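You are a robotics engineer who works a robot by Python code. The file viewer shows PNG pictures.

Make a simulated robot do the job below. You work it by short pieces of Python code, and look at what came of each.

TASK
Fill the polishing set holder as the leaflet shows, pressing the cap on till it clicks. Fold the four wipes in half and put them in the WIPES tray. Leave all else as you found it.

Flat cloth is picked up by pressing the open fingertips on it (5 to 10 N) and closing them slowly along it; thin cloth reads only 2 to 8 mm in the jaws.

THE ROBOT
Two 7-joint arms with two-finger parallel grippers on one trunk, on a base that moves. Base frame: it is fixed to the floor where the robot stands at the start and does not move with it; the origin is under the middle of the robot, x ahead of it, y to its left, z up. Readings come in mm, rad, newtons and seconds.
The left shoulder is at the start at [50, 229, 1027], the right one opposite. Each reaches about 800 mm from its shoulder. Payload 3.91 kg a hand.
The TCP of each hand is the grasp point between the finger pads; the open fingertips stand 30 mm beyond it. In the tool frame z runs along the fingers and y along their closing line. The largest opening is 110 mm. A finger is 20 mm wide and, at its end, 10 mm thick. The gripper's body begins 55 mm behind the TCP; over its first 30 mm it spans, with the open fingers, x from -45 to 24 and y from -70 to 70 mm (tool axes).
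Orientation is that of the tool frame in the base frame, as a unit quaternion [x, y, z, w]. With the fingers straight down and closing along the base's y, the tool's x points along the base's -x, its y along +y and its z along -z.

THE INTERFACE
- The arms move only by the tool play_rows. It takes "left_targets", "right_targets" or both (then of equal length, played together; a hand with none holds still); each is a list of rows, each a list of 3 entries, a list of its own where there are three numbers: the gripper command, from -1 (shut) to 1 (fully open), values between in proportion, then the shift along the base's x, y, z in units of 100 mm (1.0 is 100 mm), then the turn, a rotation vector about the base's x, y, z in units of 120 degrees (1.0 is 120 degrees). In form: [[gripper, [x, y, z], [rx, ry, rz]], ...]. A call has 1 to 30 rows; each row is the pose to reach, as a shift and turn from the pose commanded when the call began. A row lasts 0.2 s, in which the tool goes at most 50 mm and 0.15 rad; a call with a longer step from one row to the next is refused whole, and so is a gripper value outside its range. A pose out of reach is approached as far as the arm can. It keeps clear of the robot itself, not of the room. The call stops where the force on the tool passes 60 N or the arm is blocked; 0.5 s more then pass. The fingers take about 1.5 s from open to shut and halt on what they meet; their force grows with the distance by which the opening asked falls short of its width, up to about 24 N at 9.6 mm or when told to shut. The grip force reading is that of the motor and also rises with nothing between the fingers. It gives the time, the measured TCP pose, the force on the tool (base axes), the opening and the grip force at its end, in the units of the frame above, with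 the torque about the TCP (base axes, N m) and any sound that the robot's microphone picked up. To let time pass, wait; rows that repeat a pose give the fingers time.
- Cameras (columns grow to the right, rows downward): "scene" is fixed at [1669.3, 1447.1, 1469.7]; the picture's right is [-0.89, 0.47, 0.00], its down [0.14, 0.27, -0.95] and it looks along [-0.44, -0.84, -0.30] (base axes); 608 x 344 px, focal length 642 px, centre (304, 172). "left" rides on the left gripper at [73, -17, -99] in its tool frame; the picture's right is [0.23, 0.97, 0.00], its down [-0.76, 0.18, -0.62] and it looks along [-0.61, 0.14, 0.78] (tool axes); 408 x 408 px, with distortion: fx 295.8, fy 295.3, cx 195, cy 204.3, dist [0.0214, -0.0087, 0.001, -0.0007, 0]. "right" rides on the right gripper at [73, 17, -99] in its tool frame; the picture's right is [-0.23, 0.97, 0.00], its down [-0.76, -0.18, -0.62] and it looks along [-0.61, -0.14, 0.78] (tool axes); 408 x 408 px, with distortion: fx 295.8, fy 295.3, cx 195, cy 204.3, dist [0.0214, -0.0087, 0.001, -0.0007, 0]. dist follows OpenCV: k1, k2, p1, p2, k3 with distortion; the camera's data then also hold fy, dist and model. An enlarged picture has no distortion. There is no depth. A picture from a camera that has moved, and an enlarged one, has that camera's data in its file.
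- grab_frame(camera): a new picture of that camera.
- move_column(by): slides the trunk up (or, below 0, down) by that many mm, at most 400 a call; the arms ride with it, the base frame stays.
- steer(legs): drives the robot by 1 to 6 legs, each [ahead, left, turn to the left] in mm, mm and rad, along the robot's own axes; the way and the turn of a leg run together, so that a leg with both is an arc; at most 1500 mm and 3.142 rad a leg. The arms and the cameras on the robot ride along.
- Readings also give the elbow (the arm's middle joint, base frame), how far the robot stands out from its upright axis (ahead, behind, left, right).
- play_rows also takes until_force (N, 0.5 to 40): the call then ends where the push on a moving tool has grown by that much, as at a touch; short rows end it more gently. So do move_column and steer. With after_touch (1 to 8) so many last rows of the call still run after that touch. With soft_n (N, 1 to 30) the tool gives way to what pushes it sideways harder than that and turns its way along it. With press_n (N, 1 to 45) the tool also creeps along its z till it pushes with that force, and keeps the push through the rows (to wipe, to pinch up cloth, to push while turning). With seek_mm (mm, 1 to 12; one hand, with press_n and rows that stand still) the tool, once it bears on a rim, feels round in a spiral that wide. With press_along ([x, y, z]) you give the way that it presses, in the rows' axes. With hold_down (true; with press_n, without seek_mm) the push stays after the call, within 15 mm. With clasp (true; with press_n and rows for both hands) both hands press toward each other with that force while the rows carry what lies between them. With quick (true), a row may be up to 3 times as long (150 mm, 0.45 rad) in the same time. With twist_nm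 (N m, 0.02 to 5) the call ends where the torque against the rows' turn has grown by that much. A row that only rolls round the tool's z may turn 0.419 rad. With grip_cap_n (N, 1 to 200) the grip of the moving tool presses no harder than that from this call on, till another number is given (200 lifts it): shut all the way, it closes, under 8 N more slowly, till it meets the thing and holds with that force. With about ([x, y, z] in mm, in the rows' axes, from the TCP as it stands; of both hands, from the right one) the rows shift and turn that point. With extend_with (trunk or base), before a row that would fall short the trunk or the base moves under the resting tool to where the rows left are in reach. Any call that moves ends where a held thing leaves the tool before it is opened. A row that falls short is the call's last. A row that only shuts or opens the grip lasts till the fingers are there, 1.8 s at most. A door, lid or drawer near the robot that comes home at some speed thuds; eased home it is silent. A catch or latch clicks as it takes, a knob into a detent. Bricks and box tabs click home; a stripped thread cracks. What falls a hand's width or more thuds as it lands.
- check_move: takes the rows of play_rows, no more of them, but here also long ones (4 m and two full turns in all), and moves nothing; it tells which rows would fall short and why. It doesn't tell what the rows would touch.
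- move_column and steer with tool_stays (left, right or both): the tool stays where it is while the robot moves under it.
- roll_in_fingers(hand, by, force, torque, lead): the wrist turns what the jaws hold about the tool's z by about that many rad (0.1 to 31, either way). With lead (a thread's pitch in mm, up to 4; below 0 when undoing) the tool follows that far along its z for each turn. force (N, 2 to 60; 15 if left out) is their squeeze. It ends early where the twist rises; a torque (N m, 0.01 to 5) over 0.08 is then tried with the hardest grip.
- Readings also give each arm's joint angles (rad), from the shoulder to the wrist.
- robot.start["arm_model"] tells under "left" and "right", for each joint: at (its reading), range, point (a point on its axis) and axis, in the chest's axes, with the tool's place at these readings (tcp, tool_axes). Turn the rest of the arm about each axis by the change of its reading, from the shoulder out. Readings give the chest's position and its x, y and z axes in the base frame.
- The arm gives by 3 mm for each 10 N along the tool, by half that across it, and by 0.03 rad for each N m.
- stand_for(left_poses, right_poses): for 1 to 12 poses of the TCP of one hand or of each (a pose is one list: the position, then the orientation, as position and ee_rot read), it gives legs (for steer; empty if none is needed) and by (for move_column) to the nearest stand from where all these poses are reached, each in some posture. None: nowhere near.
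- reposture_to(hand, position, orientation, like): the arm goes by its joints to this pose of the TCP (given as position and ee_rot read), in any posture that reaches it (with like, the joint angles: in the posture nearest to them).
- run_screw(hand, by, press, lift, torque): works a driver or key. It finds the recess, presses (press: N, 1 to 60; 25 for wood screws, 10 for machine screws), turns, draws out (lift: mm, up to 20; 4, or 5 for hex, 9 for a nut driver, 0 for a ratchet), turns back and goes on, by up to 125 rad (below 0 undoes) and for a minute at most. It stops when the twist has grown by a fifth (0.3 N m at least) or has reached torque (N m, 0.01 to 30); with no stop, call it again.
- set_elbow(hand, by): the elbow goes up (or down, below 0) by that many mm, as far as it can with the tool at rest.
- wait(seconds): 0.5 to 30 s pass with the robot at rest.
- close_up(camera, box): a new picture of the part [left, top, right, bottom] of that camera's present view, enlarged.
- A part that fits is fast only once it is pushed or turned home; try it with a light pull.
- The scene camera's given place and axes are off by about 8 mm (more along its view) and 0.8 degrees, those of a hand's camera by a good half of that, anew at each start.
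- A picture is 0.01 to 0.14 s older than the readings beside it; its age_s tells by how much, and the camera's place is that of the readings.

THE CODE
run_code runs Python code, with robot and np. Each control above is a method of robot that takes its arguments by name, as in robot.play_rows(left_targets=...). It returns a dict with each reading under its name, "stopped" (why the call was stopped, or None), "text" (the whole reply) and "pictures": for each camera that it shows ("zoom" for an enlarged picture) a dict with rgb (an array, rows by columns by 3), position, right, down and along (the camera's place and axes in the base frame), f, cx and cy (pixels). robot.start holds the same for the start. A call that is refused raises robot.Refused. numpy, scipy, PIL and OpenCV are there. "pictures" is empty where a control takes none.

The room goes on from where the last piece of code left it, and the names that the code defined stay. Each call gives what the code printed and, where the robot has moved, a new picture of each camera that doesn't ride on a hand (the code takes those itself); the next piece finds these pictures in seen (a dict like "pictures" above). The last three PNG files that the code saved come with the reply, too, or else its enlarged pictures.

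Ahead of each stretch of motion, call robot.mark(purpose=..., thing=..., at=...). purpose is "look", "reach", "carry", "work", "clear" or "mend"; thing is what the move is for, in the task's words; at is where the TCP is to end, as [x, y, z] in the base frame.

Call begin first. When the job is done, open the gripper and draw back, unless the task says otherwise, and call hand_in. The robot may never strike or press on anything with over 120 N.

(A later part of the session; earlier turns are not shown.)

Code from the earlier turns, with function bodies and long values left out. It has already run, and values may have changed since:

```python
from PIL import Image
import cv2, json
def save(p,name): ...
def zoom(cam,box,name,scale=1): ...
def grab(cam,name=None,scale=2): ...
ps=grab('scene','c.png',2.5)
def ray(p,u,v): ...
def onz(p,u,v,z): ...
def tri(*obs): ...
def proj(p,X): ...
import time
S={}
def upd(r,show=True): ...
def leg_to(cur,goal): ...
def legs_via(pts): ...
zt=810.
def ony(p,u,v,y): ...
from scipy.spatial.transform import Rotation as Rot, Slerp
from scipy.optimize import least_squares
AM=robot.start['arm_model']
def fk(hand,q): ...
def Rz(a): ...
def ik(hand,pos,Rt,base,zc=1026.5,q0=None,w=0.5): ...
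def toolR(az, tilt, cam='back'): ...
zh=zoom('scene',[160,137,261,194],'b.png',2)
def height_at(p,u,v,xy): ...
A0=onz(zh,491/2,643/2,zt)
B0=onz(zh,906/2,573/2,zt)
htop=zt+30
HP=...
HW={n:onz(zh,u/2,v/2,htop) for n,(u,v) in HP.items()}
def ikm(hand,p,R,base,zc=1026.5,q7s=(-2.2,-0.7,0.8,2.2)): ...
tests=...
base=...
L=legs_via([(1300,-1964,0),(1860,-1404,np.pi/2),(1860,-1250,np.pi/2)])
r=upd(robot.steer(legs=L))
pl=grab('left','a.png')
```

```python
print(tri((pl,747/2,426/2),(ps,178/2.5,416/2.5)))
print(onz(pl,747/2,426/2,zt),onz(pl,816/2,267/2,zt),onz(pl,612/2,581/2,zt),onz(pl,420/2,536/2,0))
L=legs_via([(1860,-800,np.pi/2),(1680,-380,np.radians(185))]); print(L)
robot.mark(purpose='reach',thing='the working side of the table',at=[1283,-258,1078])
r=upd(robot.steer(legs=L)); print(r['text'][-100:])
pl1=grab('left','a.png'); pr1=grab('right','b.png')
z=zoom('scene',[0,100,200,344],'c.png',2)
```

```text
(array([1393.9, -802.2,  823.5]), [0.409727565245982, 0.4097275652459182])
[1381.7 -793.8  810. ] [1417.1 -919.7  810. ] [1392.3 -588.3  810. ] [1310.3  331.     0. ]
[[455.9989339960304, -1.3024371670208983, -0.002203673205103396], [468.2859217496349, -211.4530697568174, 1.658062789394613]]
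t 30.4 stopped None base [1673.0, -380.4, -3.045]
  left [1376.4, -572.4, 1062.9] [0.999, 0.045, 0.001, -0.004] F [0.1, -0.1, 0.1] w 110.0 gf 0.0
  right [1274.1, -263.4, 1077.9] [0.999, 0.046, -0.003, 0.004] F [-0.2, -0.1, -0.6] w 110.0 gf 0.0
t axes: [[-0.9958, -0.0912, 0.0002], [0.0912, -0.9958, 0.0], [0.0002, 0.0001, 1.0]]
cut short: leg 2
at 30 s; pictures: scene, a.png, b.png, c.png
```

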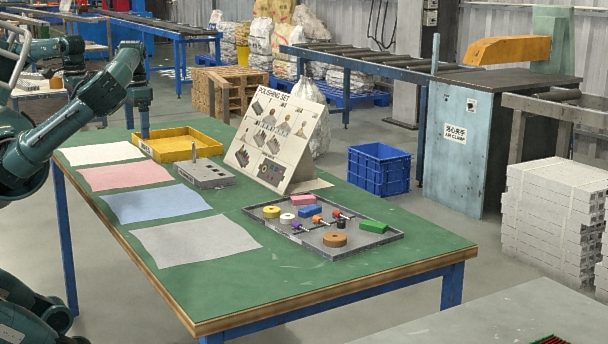

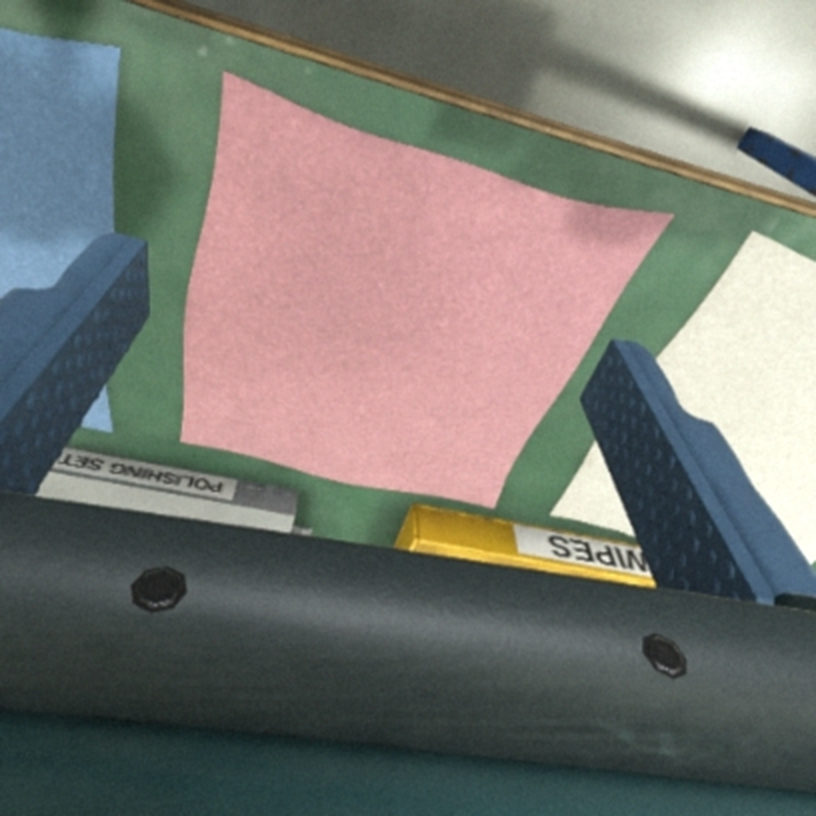

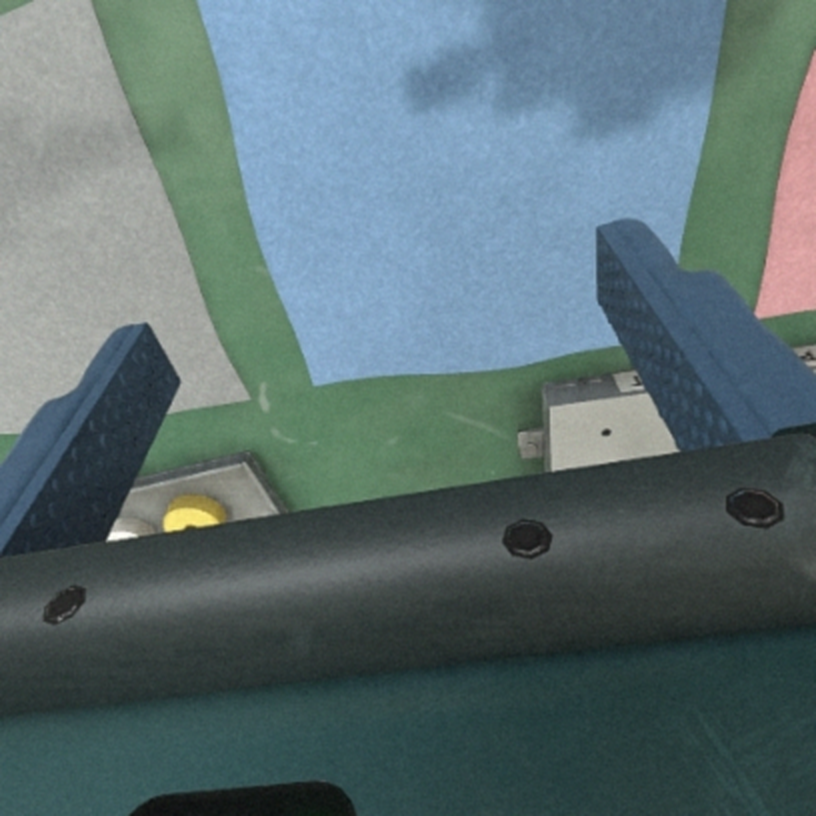

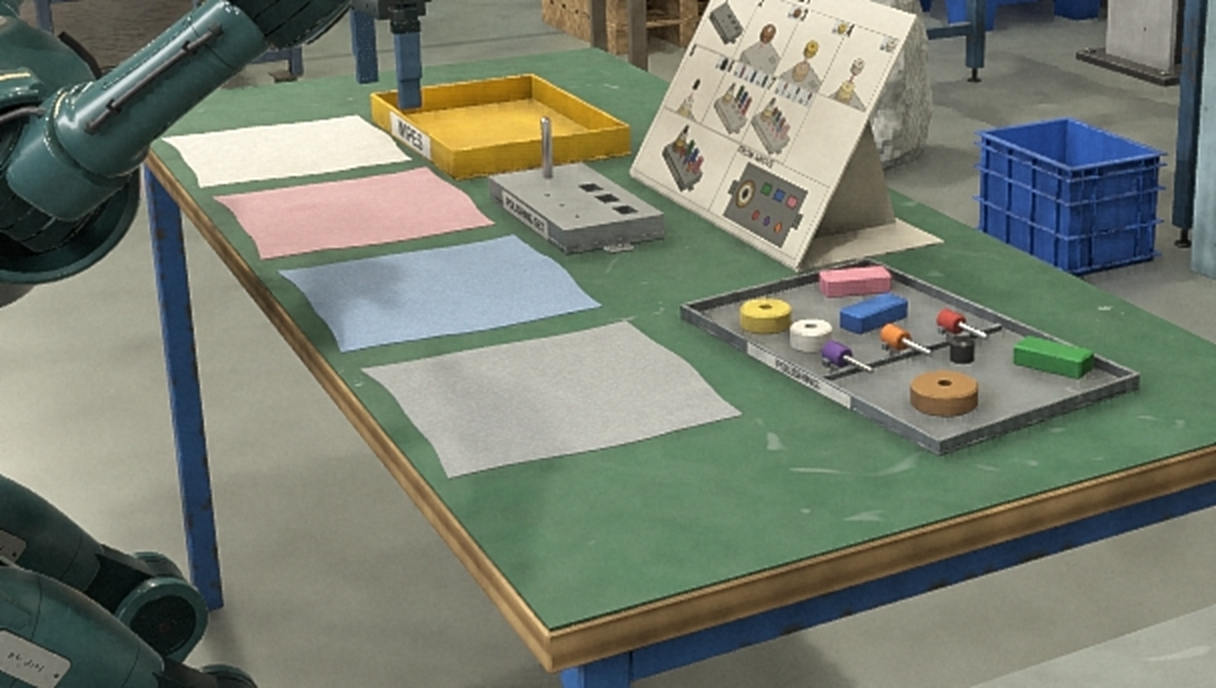

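```python
zw=z
obs=dict(p4=[(pl1,223/2,71/2),(zw,260/2,258/2)],p1=[(pl1,674/2,214/2),(zw,215/2,197/2)],p3=[(pl1,181/2,441/2),(zw,495/2,222/2),(pr1,756/2,319/2)],p2=[(pl1,497/2,508/2),(zw,427/2,168/2)],
 b1=[(pl1,121/2,47/2),(zw,278/2,271/2)],b2=[(pl1,113/2,433/2),(zw,515/2,236/2)],b3=[(pr1,314/2,386/2),(zw,602/2,305/2)],g2=[(pr1,250/2,400/2),(zw,627/2,321/2)],w4=[(pl1,752/2,231/2),(zw,199/2,187/2)],w3=[(pl1,549/2,515/2),(zw,412/2,160/2)],r3=[(pr1,606/2,432/2),(zh,538.5/2,478/2)])
for n,o in obs.items():
    X,e=tri(*o); print(n,X,np.round(e,1),[onz(*k,zt) for k in o])
print('edge',onz(pl1,125/2,0,zt),onz(pl1,816/2,217/2,zt))
print('knee',ony(zw,208/2,615/2,-500),'thigh',ony(zw,0/2,475/2,-500),ony(zw,0/2,565/2,-260),ony(zw,160/2,655/2,-260))
```

```text
p4 [1376.1 -486.1  828.3] [4.3 4.3] [array([1367.5, -482.1,  810. ]), array([1372.5, -538.3,  810. ])]
p1 [1383.6 -739.   828. ] [3. 3.] [array([1377. , -749.2,  810. ]), array([1378.8, -799. ,  810. ])]
p3 [1116.2 -492.   828.6] [0.7 2.7 2.8] [array([1097.8, -488.1,  810. ]), array([1103.9, -542.4,  810. ]), array([1100.3, -505.7,  810. ])]
p2 [1127.3 -746.2  828.3] [2.3 2.3] [array([1106.3, -758.1,  810. ]), array([1114.8, -803.1,  810. ])]
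b1 [1368.3 -437.4  826.8] [2.5 2.5] [array([1361.7, -431.3,  810. ]), array([1363.3, -484.9,  810. ])]
b2 [1108.6 -442.2  825.2] [2.6 2.6] [array([1089.5, -436.8,  810. ]), array([1098.9, -481.1,  810. ])]
b3 [1099.6 -185.8  825.2] [1.5 1.5] [array([1086.8, -181.7,  810. ]), array([1088.1, -222.2,  810. ])]
g2 [1092.3 -135.1  823.9] [1.3 1.3] [array([1080.5, -129.3,  810. ]), array([1081.7, -167.3,  810. ])]
w4 [1391.9 -786.2  829.5] [5.6 5.6] [array([1382.7, -800. ,  810. ]), array([1389.5, -852.3,  810. ])]
w3 [1134.6 -789.8  829. ] [2.7 2.7] [array([1112.8, -805. ,  810. ]), array([1122.4, -849.3,  810. ])]
r3 [1050.9 -392.8  854.1] [2.6 2.6] [array([1006.1, -409.9,  810. ]), array([1010.6, -519. ,  810. ])]
edge [1382.8 -432.4  810. ] [1401.7 -830.1  810. ]
knee [1474.8 -500.   410.9] thigh [1661.5 -500.   627.6] [1674.1 -260.   641.7] [1547.3 -260.   510.1]
at 30 s; pictures: none, as the robot has not moved
```

```python
h=S['robot x, y, heading']
L=[leg_to(h,(1535,-345,np.radians(212)-2*np.pi))]; print(L)
robot.mark(purpose='reach',thing='the working side of the table',at=[1125,-417,1078])
r=upd(robot.steer(legs=L)); print(r['text'][-330:])
pl2=grab('left','a.png'); pr2=grab('right','b.png')
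z=zoom('scene',[0,100,200,344],'c.png',2)
```

```text
[[120.3410481754082, -78.61274808796554, 0.46191270704839216]]
t 36.5 stopped stopped in leg 1: the robot was blocked (the scanner: something stands in the base's way); the commanded pose is now the measured one base [1556.2, -350.6, -2.63]
  left [1358.8, -641.2, 1062.9] [0.968, 0.25, 0.0, -0.004] F [0.1, 0.2, 0.0] w 110.0 gf 0.0
  right [1140.0, -400.0, 1077.8] [0.968, 0.252, -0.002, 0.005] F [-0.3, -0.1, -0.4] w 110.0 gf 0.0
6.2, -350.6, -2.63]
stands out: [430.0, 300.0, 500.0, 470.0]
chest position: [1553.5, -348.9, 1026.6]
chest axes: [[-0.8738, -0.4864, 0.0], [0.4864, -0.8738, 0.0], [0.0, 0.0, 1.0]]
stops so far: 1
stopped in leg 1: the robot was blocked (the scanner: something stands in the base's way); the commanded pose is now the measured one
at 36 s; pictures: scene, a.png, b.png, c.png
```

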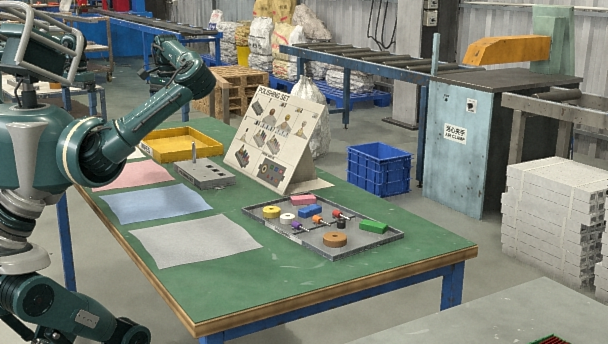

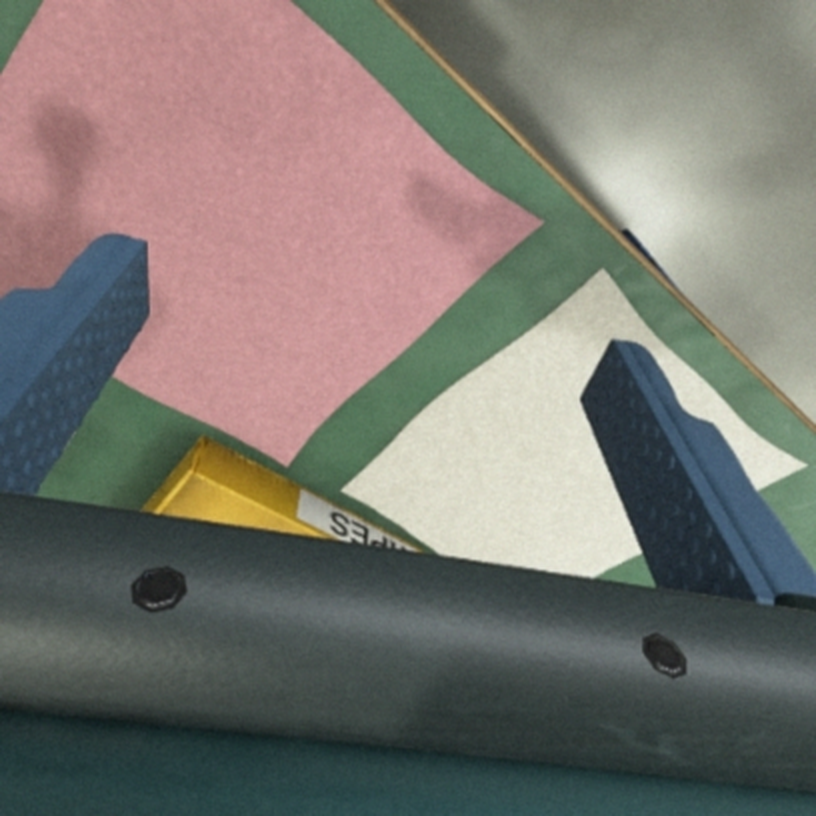

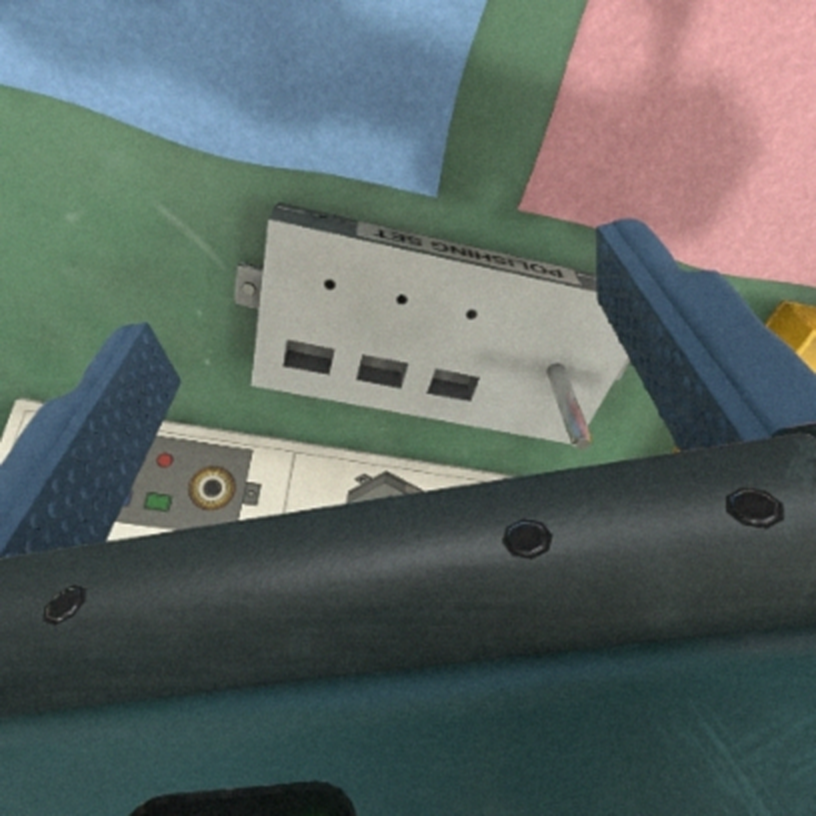

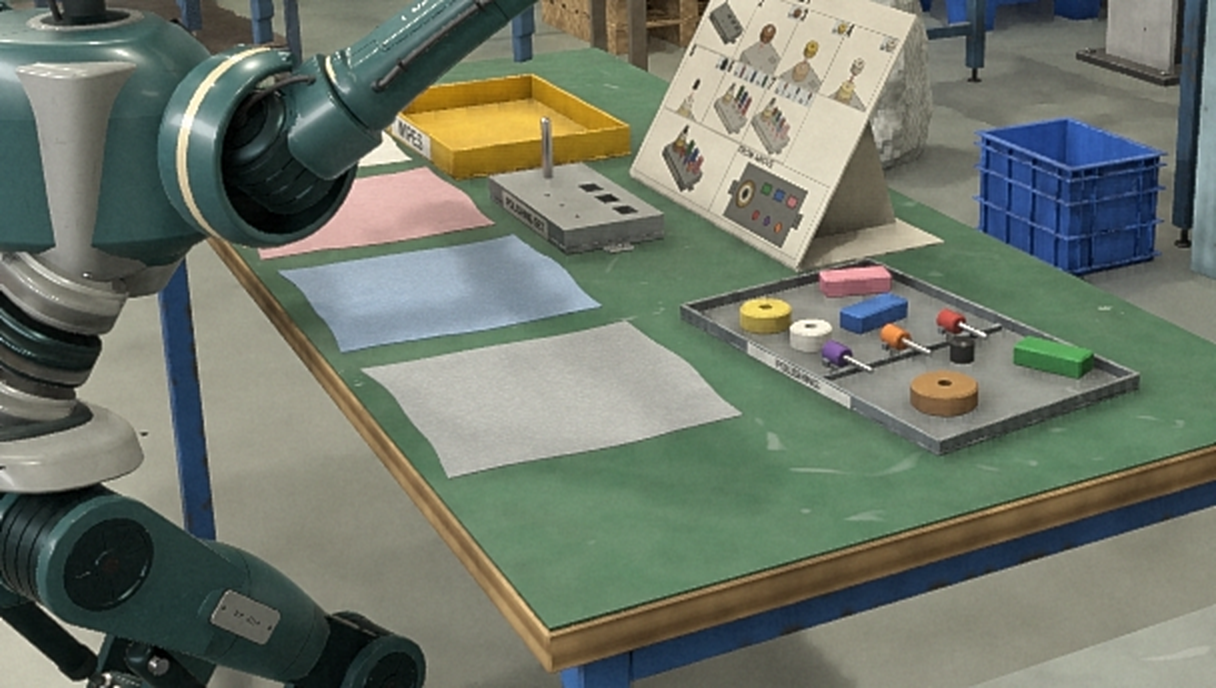

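```python
zr2=zoom('right',[110,60,320,270],'a.png',2)
print({k:v for k,v in zr2.items() if k!='rgb'})
zr2a=zoom('right',[120,120,200,200],'b.png',2)
zr2b=zoom('right',[215,145,305,235],'c.png',2)
```

```text
{'position': array([1213.1, -378.5, 1177.2]), 'right': array([ 0.3, -1. ,  0. ]), 'down': array([-0.7, -0.2,  0.6]), 'along': array([-0.6, -0.2, -0.8]), 'f': 575.3, 'cx': 165.2, 'cy': 280.2, 'age_s': 0.018}
at 36 s; pictures: a.png, b.png, c.png
```

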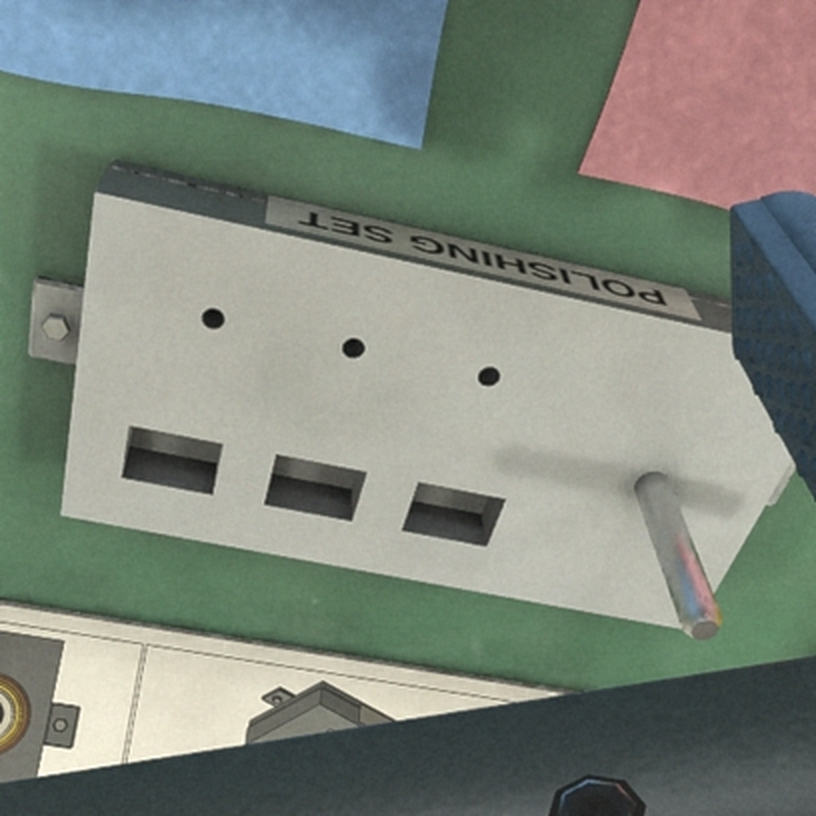

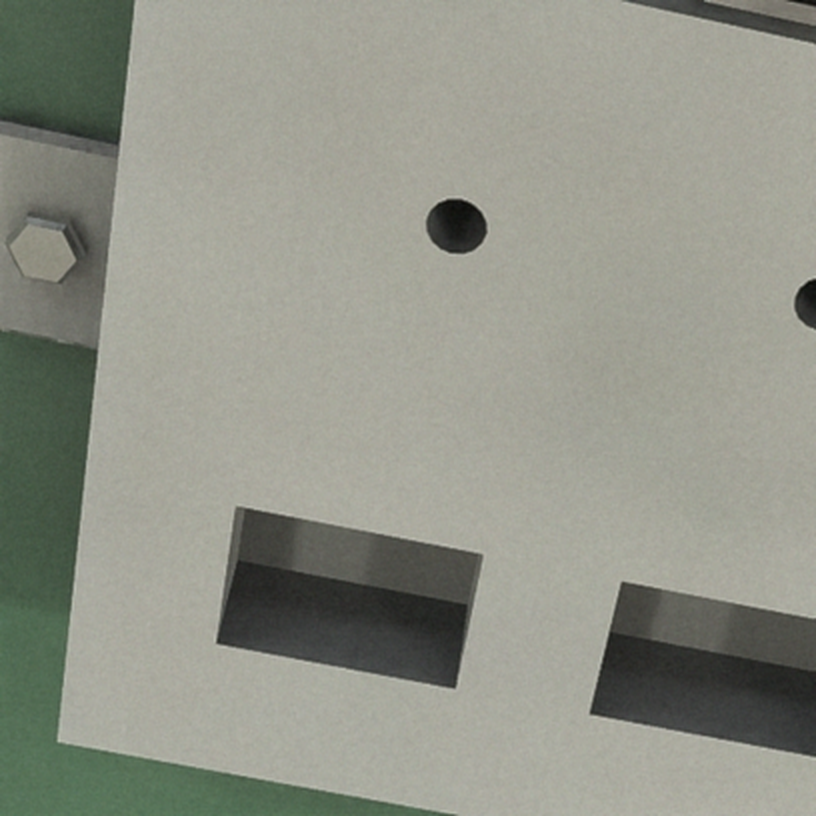

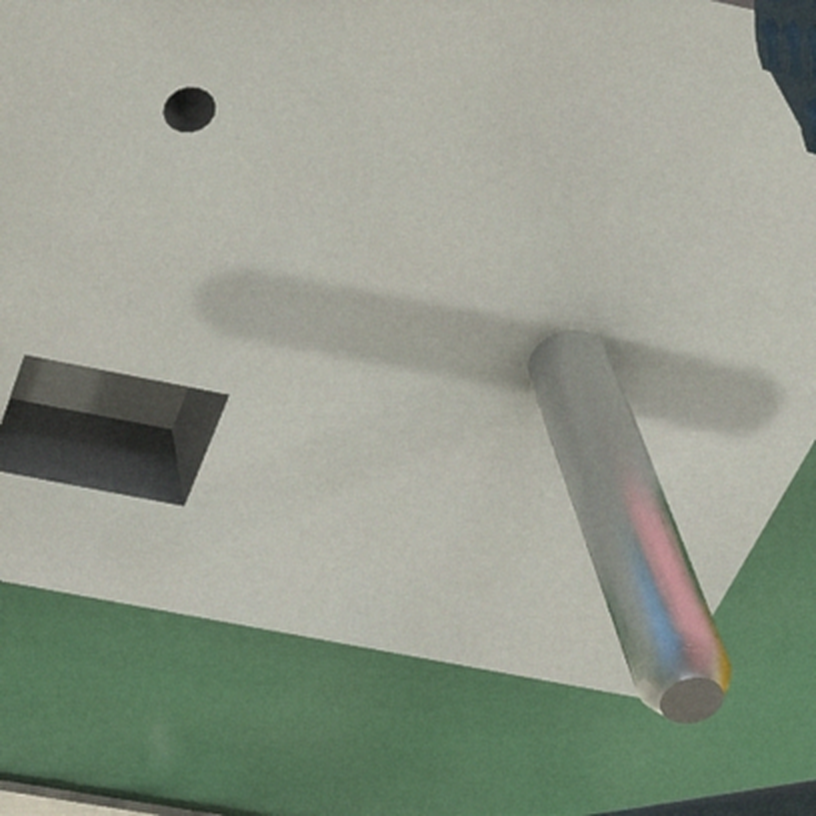

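```python
def tool(hand,r=None):
    r=S if r is None else r
    return np.array(r[hand+'_position'],float), Rot.from_quat(r[hand+'_ee_rot']).as_matrix()
def draw(p,pts,name,scale=2,col=(255,0,0),lines=None,rad=3):
    im=cv2.resize(np.asarray(p['rgb']).astype('uint8'),None,fx=scale,fy=scale,interpolation=cv2.INTER_CUBIC).copy()
    if len(pts):
        for u,v in proj(p,pts)*scale-0.5: cv2.circle(im,(int(round(u*8)),int(round(v*8))),rad*8,col,1,cv2.LINE_AA,3)
    for Ls in (lines or []):
        uv=proj(p,Ls)*scale-0.5; cv2.polylines(im,[np.round(uv*8).astype(np.int32)],False,col,1,cv2.LINE_AA,3)
    Image.fromarray(im).save(name)
t,R=tool('right')
fa=zoom('right',[0,150,130,280],'a.png',2); fb=zoom('right',[275,100,405,230],'b.png',2)
fl=[[t+R@np.array([x,s*55,zz]) for x,zz in((10,-40),(10,30),(-10,30),(-10,-40))] for s in(1,-1)]
draw(fa,[],'a.png',lines=fl); draw(fb,[],'b.png',lines=fl)
Rc=np.stack([pr2['right'],pr2['down'],pr2['along']],1)
np.set_printoptions(precision=4); print(R.T@(pr2['position']-t)); print((R.T@Rc).T); np.set_printoptions(precision=1)
```

```text
[ 73.6683  17.7368 -99.7227]
[[-0.2265  0.974  -0.0002]
 [-0.761  -0.1772 -0.6241]
 [-0.6081 -0.1413  0.7813]]
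at 36 s; pictures: a.png, b.png
```

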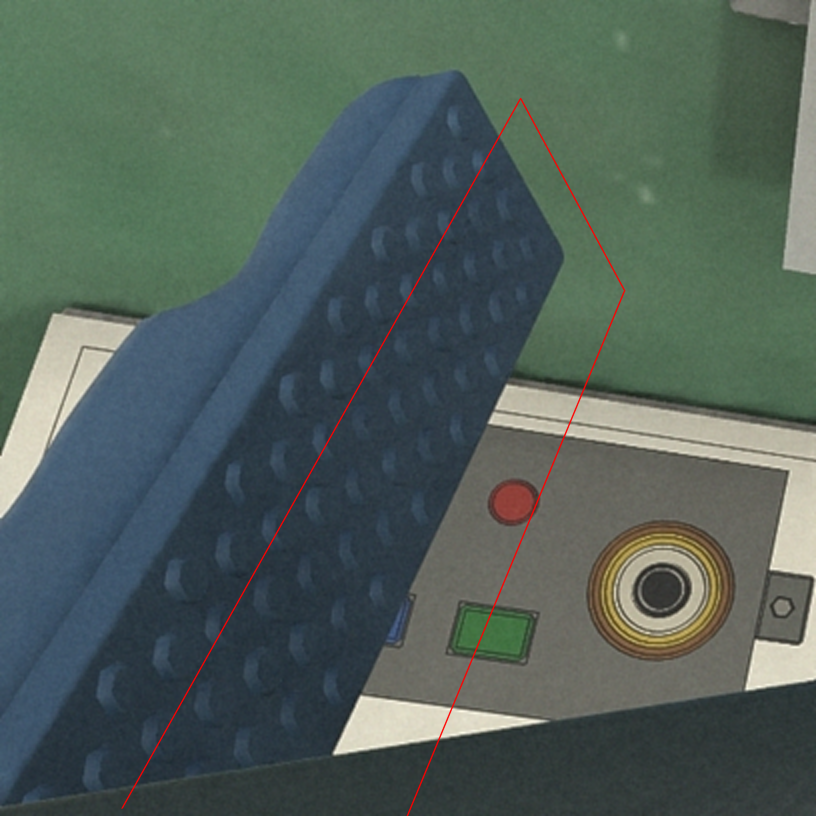

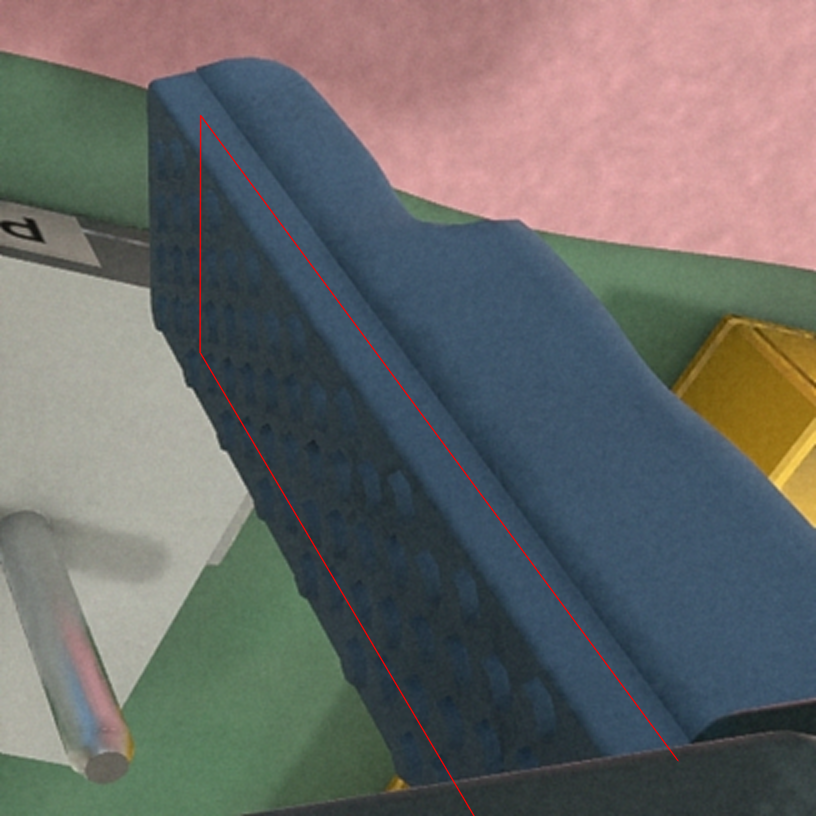

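```python
def camR(p): 
    U,_,V=np.linalg.svd(np.stack([p['right'],p['down'],p['along']],1)); return U@V
# nominal (told) mounts in the tool frame
MN={'right':(np.array([73.4,17.3,-99.3]),np.array([[-0.2265,0.974,0],[-0.761,-0.177,-0.6241],[-0.6081,-0.1413,0.7813]]).T),
    'left':(np.array([73.4,-17.3,-99.3]),np.array([[0.2265,0.974,0],[-0.761,0.177,-0.6241],[-0.6081,0.1413,0.7813]]).T)}
for hh in MN:
    U,_,V=np.linalg.svd(MN[hh][1]); MN[hh]=(MN[hh][0],U@V)
def tool_of(p,hand):
    Rt=camR(p)@MN[hand][1].T; return np.asarray(p['position'])-Rt@MN[hand][0],Rt
print(tool_of(pr2,'right')[0],S['right_position'],tool_of(pl2,'left')[0],S['left_position'])
print(tool_of(pr1,'right')[0],[1274.1,-263.4,1077.9],tool_of(pl1,'left')[0],[1376.4,-572.4,1062.9])
la=zoom('left',[0,105,130,235],'a.png',2); lb=zoom('left',[275,160,405,290],'b.png',2)
t,R=tool('left')
fl=[[t+R@np.array([x,s*55,zz]) for x,zz in((10,-40),(10,30),(-10,30),(-10,-40))] for s in(1,-1)]
draw(la,[],'a.png',lines=fl); draw(lb,[],'b.png',lines=fl)
```

```text
[1140.5 -400.3 1078.2] [1140.0, -400.0, 1077.8] [1357.9 -641.9 1062.3] [1358.8, -641.2, 1062.9]
[1274.5 -263.6 1078.2] [1274.1, -263.4, 1077.9] [1375.7 -573.  1062.3] [1376.4, -572.4, 1062.9]
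at 36 s; pictures: a.png, b.png
```

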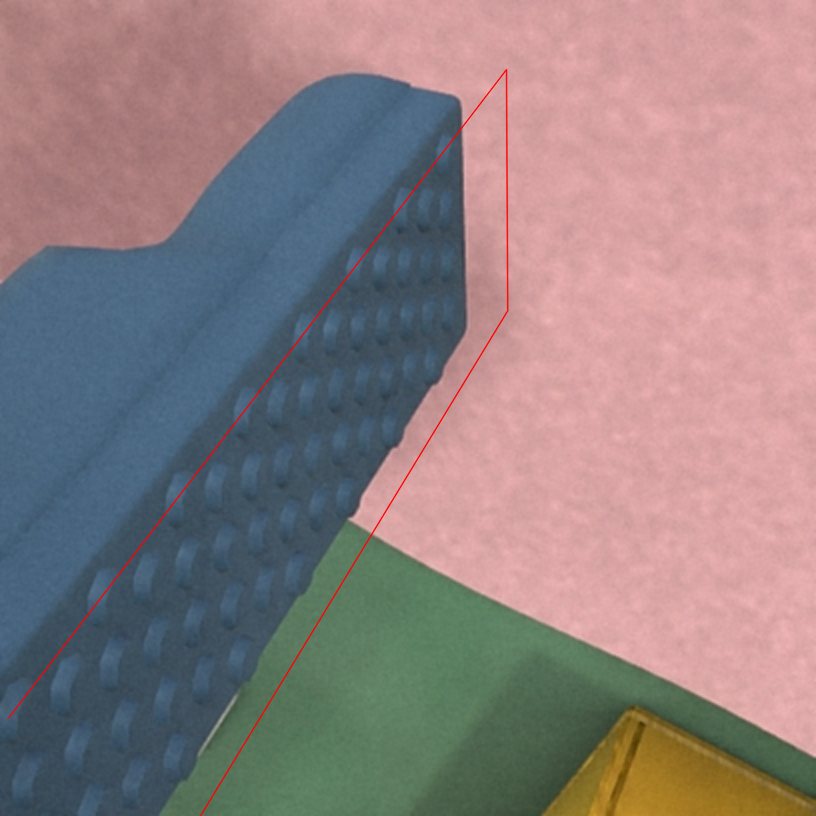

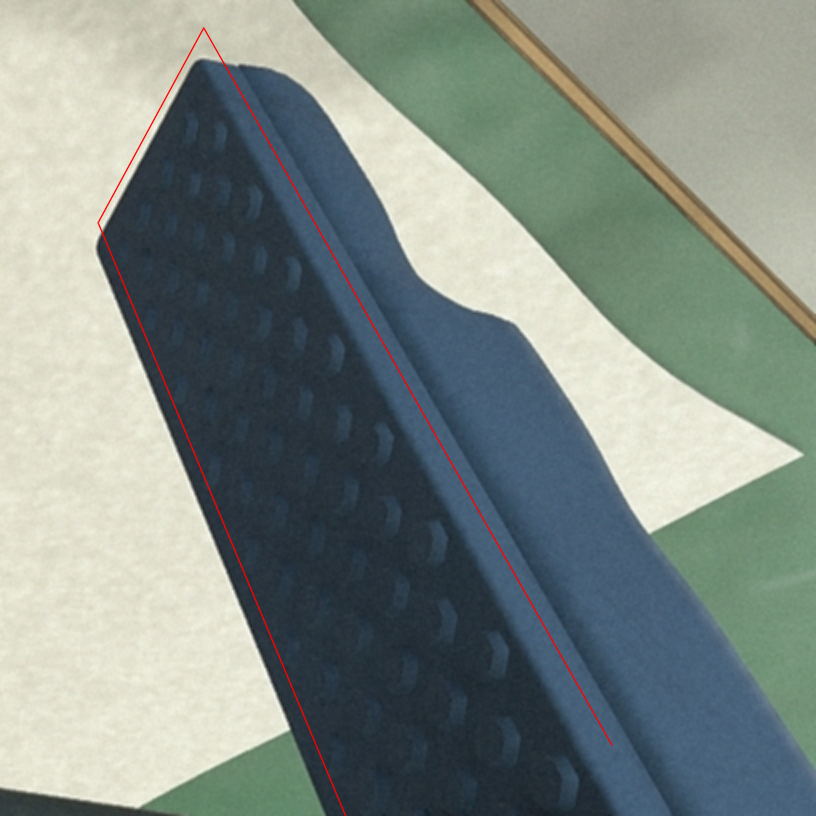

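```python
for hh,p in(('right',pr2),('left',pl2)):
    t,R=tool(hh); Rt=camR(p)@MN[hh][1].T
    print(hh,np.degrees(Rot.from_matrix(R.T@Rt).as_rotvec()).round(3))
    MN[hh]=(Rt.T@(p['position']-t),MN[hh][1]); print(MN[hh][0])
def corr(p,kind,c,k=None):
    q=dict(p); Rc=camR(p); pos=np.asarray(p['position'],float)
    if kind=='scene':
        Rc=Rc@Rot.from_rotvec(c[3:6]).as_matrix(); pos=pos+c[:3]
    else:
        t,Rt=tool_of(p,kind)
        if k is not None: t=t+k[:3]; Rt=Rot.from_rotvec(k[3:6]).as_matrix()@Rt
        pos=t+Rt@(MN[kind][0]+c[:3]); Rc=Rt@MN[kind][1]@Rot.from_rotvec(c[3:6]).as_matrix()
    q['position']=pos; q['right'],q['down'],q['along']=Rc.T
    return q
def ffeat(p,hand,c,hw):   # camera in the tool frame
    q=dict(p); q['position']=MN[hand][0]+c[:3]; q['right'],q['down'],q['along']=(MN[hand][1]@Rot.from_rotvec(c[3:6]).as_matrix()).T; return q
# finger marks: (picture, hand, side, opening, near tip, far tip, point on near edge, point on far edge)
FM=[(fa,'right',-1,110,(460,68),(565,256),(18,805),(333,752)),(fb,'right',1,110,(148,84),(153,322),(600,755),(415,785)),
    (la,'left',-1,110,(461,97),(467,327),(0,672),(160,814)),(lb,'left',1,110,(197,57),(96,247),(612,814),(326,814))]
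OBS=[]  # (point name, picture, kind, pose id, u, v, sigma px)
def ob(n,p,kind,pid,u,v,s=1.0): OBS.append((n,p,kind,pid,u/2,v/2,s/2))
pid={id(pl1):('left','L1'),id(pr1):('right','R1'),id(zw):('scene',None),id(zh):('scene',None)}
for n,o in obs.items():
    for p,u,v in o:
        if p is zh: continue
        ob(n,p,*pid[id(p)],u*2,v*2,1.5)
for n,(u,v) in dict(p1=(544,222),p2=(289,466),w4=(604,268),w3=(341,490),w1=(809,465)).items(): ob(n,pl2,'left','L2',u,v,1.5)
ob('w1',zw,'scene',None,162,138,1.5); ob('p1',pl,'left','L0',747,426,50)
for n,(u,v) in HP.items(): ob(n,zh,'scene',None,u,v,1.5)
ob('spT',zh,'scene',None,404,59.5,1.5); ob('hbFR',zh,'scene',None,491,643,2)
for n,(u,v) in dict(b2=(422,149),p3=(579,173),cFR=(95,192),cBR=(62,515),r3=(213,318.5),r2=(353.5,348),r1=(489,376.5),s3d=(130,426),s3a=(222.5,444),s3b=(213,494),s3c=(122,477),
   s2d=(276,454.5),s2a=(366,471.5),s2b=(352,520),s2c=(264.5,504),s1d=(417,482),s1a=(505,499),s1b=(487,546),s1c=(402,530),spT=(705.5,629),hbFR=(114,160)).items(): ob(n,zr2,'right','R2',u,v,1.2)
ob('spT',zr2b,'right','R2',692,699.5,1.5); ob('sp',zr2b,'right','R2',567,363,3); ob('r1',zr2b,'right','R2',189.5,109.5,1.5); ob('r3',zr2a,'right','R2',457,226,1.5)
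ob('cFR',pr1,'right','R1',550,407,2)
def planeof(n):
    if n[0] in 'pbgw' and n[1] in '1234' and len(n)==2: return 'table'
    if n in HP: return 'holder'
    return PLANE.get(n)
PLANE={}
CAL={'scene':np.zeros(6),'left':np.zeros(6),'right':np.zeros(6)}; PT={}; KIN={}; ZP={'table':815.,'holder':845.}
EXTRA=[]
def BA(verbose=True,skin=(2.0,0.15)):
    names=sorted({o[0] for o in OBS}); pids=sorted({o[3] for o in OBS if o[3]}); pls=sorted(ZP)
    for n in names:
        if n not in PT:
            o=[o for o in OBS if o[0]==n]
            PT[n]=onz(corr(o[0][1],o[0][2],CAL[o[0][2]]),o[0][4],o[0][5],ZP.get(planeof(n),850))
    x0=np.r_[CAL['scene'],CAL['left'],CAL['right'],CAL.get('hw',np.zeros(3)),[ZP[k] for k in pls],np.concatenate([KIN.get(k,np.zeros(6)) for k in pids]),np.concatenate([PT[n] for n in names])]
    def unpack(x):
        c={'scene':x[0:6],'left':x[6:12],'right':x[12:18],'hw':x[18:21]}; i=21; zp={k:x[i+j] for j,k in enumerate(pls)}; i+=len(pls)
        kin={k:x[i+6*j:i+6*j+6] for j,k in enumerate(pids)}; i+=6*len(pids)
        return c,zp,kin,{n:x[i+3*j:i+3*j+3] for j,n in enumerate(names)}
    groups={}
    for o in OBS: groups.setdefault(id(o[1]),[]).append(o)
    def f(x,rep=False):
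        c,zp,kin,pt=unpack(x); r=[]
        for g in groups.values():
            q=corr(g[0][1],g[0][2],c[g[0][2]],kin.get(g[0][3]))
            e=(proj(q,[pt[o[0]] for o in g])-[[o[4],o[5]] for o in g])/np.array([[o[6]] for o in g]); r.append(e.ravel())
            if rep:
                for o,ee in zip(g,e):
                    if np.abs(ee).max()>2.2: print('  res',o[0],o[2],o[3],ee)
        for p,hand,s,w,a,b,ea,eb in FM:
            q=ffeat(p,hand,c[hand],0); y=s*(w/2+c['hw'][0]); xw=10+c['hw'][1]; zt_=30+c['hw'][2]
            uv=proj(q,[[xw,y,zt_],[-xw,y,zt_],[xw,y,-30],[-xw,y,-30]])*2
            e=[(uv[0]-a)/2,(uv[1]-b)/2]
            for k,pp in((0,ea),(1,eb)):
                if pp is None: continue
                d=uv[k+2]-uv[k]; d/=np.linalg.norm(d); w_=np.array(pp)-uv[k]; e.append([(d[0]*w_[1]-d[1]*w_[0])/4])
            e=np.concatenate(e); r.append(e)
            if rep: print('  finger',hand,s,e)
        r.append(c['scene']/np.r_[[7]*3,[np.radians(.6)]*3])
        for hh in('left','right'): r.append(c[hh]/np.r_[[3]*3,[np.radians(.35)]*3])
        r.append(c['hw']/[0.7,0.5,0.3])
        for k in pids: r.append(kin[k]/np.r_[[skin[0]]*3,[np.radians(skin[1])]*3])
        for n in names:
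            pl_=planeof(n)
            if pl_: r.append([(pt[n][2]-zp[pl_])/(0.5 if pl_=='table' else 0.05)])
        for fn in EXTRA: r.append(np.atleast_1d(fn(pt,zp,kin)))
        return np.concatenate(r)
    s=least_squares(f,x0,x_scale='jac',loss='soft_l1',f_scale=2,max_nfev=30)
    c,zp,kin,pt=unpack(s.x); CAL.update(c); ZP.update(zp); KIN.update(kin); PT.update(pt)
    if verbose:
        f(s.x,True); print('cost',s.cost,len(s.fun)-len(s.x))
        for k in('scene','left','right'): print(k,c[k][:3],np.degrees(c[k][3:]).round(2).tolist())
        print('hw',c['hw'],{k:round(v,1) for k,v in zp.items()})
        for k in pids: print(k,kin[k][:3],np.degrees(kin[k][3:]).round(2).tolist())
EXTRA.append(lambda pt,zp,kin:(pt['sp']-pt['spT'])[:2]/0.1)
EXTRA.append(lambda pt,zp,kin:(pt['cFR']-pt['hbFR'])[:2]/0.1)
t0=time.time(); BA(); print(time.time()-t0)
for n in PT: print(n,PT[n])
```

```text
right [-0. -0.  0.]
[ 73.7  17.8 -99.7]
left [ 0.   0.  -0.1]
[ 72.3 -17.1 -98.7]
  res p3 left L1 [14.6  0.8]
  res b2 left L1 [9.7 0.2]
  res p4 scene None [5.3 4.9]
  res p1 scene None [2.1 3.8]
  res p2 scene None [3.6 2.8]
  res b1 scene None [3.1 4.8]
  res b3 scene None [0.6 2.7]
  res w4 scene None [4.6 3.7]
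  res w3 scene None [3.8 2.5]
  res w1 scene None [2.7 3.3]
  res r3 right R1 [2.9 0.5]
  res cFR scene None [-5.9  6.9]
  res sp scene None [  7.5 -37.4]
  res s1b scene None [-1.4 -2.7]
  res spT scene None [ 66.  114.9]
  res hbFR scene None [ -7.3 -32.9]
  res b2 right R2 [-13.8   1.2]
  res cFR right R2 [ -5.9 -15.1]
  res spT right R2 [  5.2 -11.1]
  res hbFR right R2 [-18.9   3.5]
  res spT right R2 [ 10.6 -22.2]
  res sp right R2 [68.7 59.7]
  finger right -1 [ 1.1 -0.1 -0.7 -0.3 -1.6  0.8]
  finger right 1 [ 0.5  5.3 -2.   0.5  4.3 -0.2]
  finger left -1 [ 0.1 -1.2 -0.7  0.7  0.6 -0.4]
  finger left 1 [-0.3  1.  -1.1 -0.3  0.6  0.3]
cost 1630.7000183653822 112
scene [-0.6  0.8  0. ] [0.0, 0.02, -0.08]
left [1.2 1.1 2.4] [0.1, 0.18, -0.09]
right [-1.3  2.2 -2.7] [0.01, 0.76, -0.4]
hw [ 1.2 -0.3  0.7] {'holder': np.float64(845.0), 'table': np.float64(815.8)}
L0 [0.  0.1 0. ] [0.0, 0.0, -0.0]
L1 [-0.4 -1.5 -0.5] [-0.17, -0.04, 0.2]
L2 [ 1.2 -1.6  0.4] [-0.12, -0.11, 0.13]
R1 [ 4.5 -1.1 -3.7] [-0.05, -0.23, 0.18]
R2 [ 2.1 -6.1 -0.8] [-0.66, -0.26, 0.98]
2.994870185852051
b1 [1365.2 -438.1  816. ]
b2 [1104.  -456.   815.8]
b3 [1095.6 -193.7  816. ]
cBL [ 967.9 -615.5  845. ]
cBR [ 954.3 -377.5  845. ]
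cFL [1087.4 -611.4  845. ]
cFR [1078.8 -364.   845. ]
g2 [1088.7 -142.5  816. ]
hbFR [1078.9 -363.9  837.3]
p1 [1381.2 -748.1  815.9]
p2 [1118.3 -757.   816. ]
p3 [1113.1 -511.4  815.9]
p4 [1371.2 -487.5  816. ]
r1 [1050.5 -502.8  845. ]
r2 [1047.6 -456.5  845. ]
r3 [1044.6 -410.4  845. ]
s1a [1005.  -527.6  845. ]
s1b [ 983.5 -529.7  845. ]
s1c [ 982.1 -496.9  845. ]
s1d [1003.6 -494.8  845. ]
s2a [1002.5 -475.9  845. ]
s2b [ 981.1 -477.8  845. ]
s2c [ 979.4 -445.7  845. ]
s2d [1000.9 -443.8  845. ]
s3a [ 999.6 -424.9  845. ]
s3b [ 978.4 -426.9  845. ]
s3c [ 976.6 -394.9  845. ]
s3d [ 998.2 -393.3  845. ]
sp [1004.4 -625.2  845. ]
spT [ 980.6 -625.2  849.7]
w1 [ 1398.3 -1059.4   815.8]
w3 [1124.8 -804.1  816. ]
w4 [1387.5 -798.3  815.9]
at 36 s; pictures: none, as the robot has not moved
```

```python
import inspect
CAL={'scene':np.zeros(6),'left':np.zeros(6),'right':np.zeros(6)}; KIN={}; ZP={'table':815.,'holder':845.}
PT['sp']=np.array([1022,-545,845.]); PT['spT']=np.array([1022,-545,920.]); PT['hbFR'][2]=815
_ls=least_squares
def least_squares(f,x0,**k):
    if 'max_nfev' in k: k.update(LSO)
    return _ls(f,x0,**k)
LSO=dict(loss='linear',max_nfev=100)
t0=time.time(); BA(); print(time.time()-t0)
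for n in PT: print(n,PT[n],end='; ')
```

```text
res hbFR right R2 [-2.3 -1.2]
  finger right -1 [ 0.7  0.8  0.5  0.2 -2.5  0.6]
  finger right 1 [ 0.9  1.7 -0.4 -1.8  0.9 -1.5]
  finger left -1 [ 0.1 -1.3 -0.3  0.9  0.8 -0. ]
  finger left 1 [ 0.5  0.3 -0.6 -0.6 -0.2 -0.3]
cost 41.59340601581331 112
scene [ 3.7 -2.6 -2. ] [0.14, 0.34, -0.3]
left [0.6 1.7 3.8] [-0.11, -0.02, -0.09]
right [-2.3  4.2 -0.4] [-0.43, -0.06, -0.23]
hw [ 0.3 -0.4 -0. ] {'holder': np.float64(851.9), 'table': np.float64(824.3)}
L0 [0.  0.1 0.1] [0.0, 0.0, -0.0]
L1 [-1.6 -2.   2.5] [-0.05, 0.08, 0.03]
L2 [ 0.1 -0.9  1.7] [-0.06, 0.04, 0.05]
R1 [ 0.5  1.8 -2.4] [0.13, -0.05, 0.01]
R2 [ 0.8  1.1 -1.7] [0.16, -0.04, 0.06]
0.6395301818847656
b1 [1363.1 -440.1  824.2]; b2 [1102.2 -445.7  824.2]; b3 [1093.  -186.5  824.3]; cBL [ 966.  -598.1  851.9]; cBR [ 953.9 -361.6  851.9]; cFL [1085.1 -592.2  851.9]; cFR [1072.6 -355.   851.9]; g2 [1086.2 -135.6  824.2]; hbFR [1072.5 -355.1  823.5]; p1 [1378.  -744.1  824.3]; p2 [1118.5 -752.6  824.3]; p3 [1108.9 -495.1  824.4]; p4 [1369.4 -488.9  824.4]; r1 [1047.8 -485.6  851.9]; r2 [1045.7 -440.7  851.9]; r3 [1043.3 -395.9  851.9]; s1a [1003.5 -508.6  851.9]; s1b [ 982.4 -510.2  851.9]; s1c [ 981.  -478.7  851.9]; s1d [1002.2 -476.9  851.9]; s2a [1001.1 -458.6  851.9]; s2b [ 980.1 -460.1  851.9]; s2c [ 978.6 -428.8  851.9]; s2d [ 999.8 -427.4  851.9]; s3a [ 998.5 -409.   851.9]; s3b [ 977.6 -410.4  851.9]; s3c [ 975.9 -379.1  851.9]; s3d [ 997.2 -378.   851.9]; sp [1023.1 -555.1  851.9]; spT [1023.1 -555.1  925.2]; w1 [ 1393.7 -1046.7   824.4]; w3 [1125.1 -798.8  824.3]; w4 [1384.3 -793.   824.4];
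at 36 s; pictures: none, as the robot has not moved
```

```python
def C(p,kind,pid=None): return corr(p,kind,CAL[kind],KIN.get(pid))
zp1=zoom('scene',[250,186,351,243],'a.png',2); zp2=zoom('scene',[305,205,406,262],'b.png',2)
```

```text
at 36 s; pictures: a.png, b.png
```

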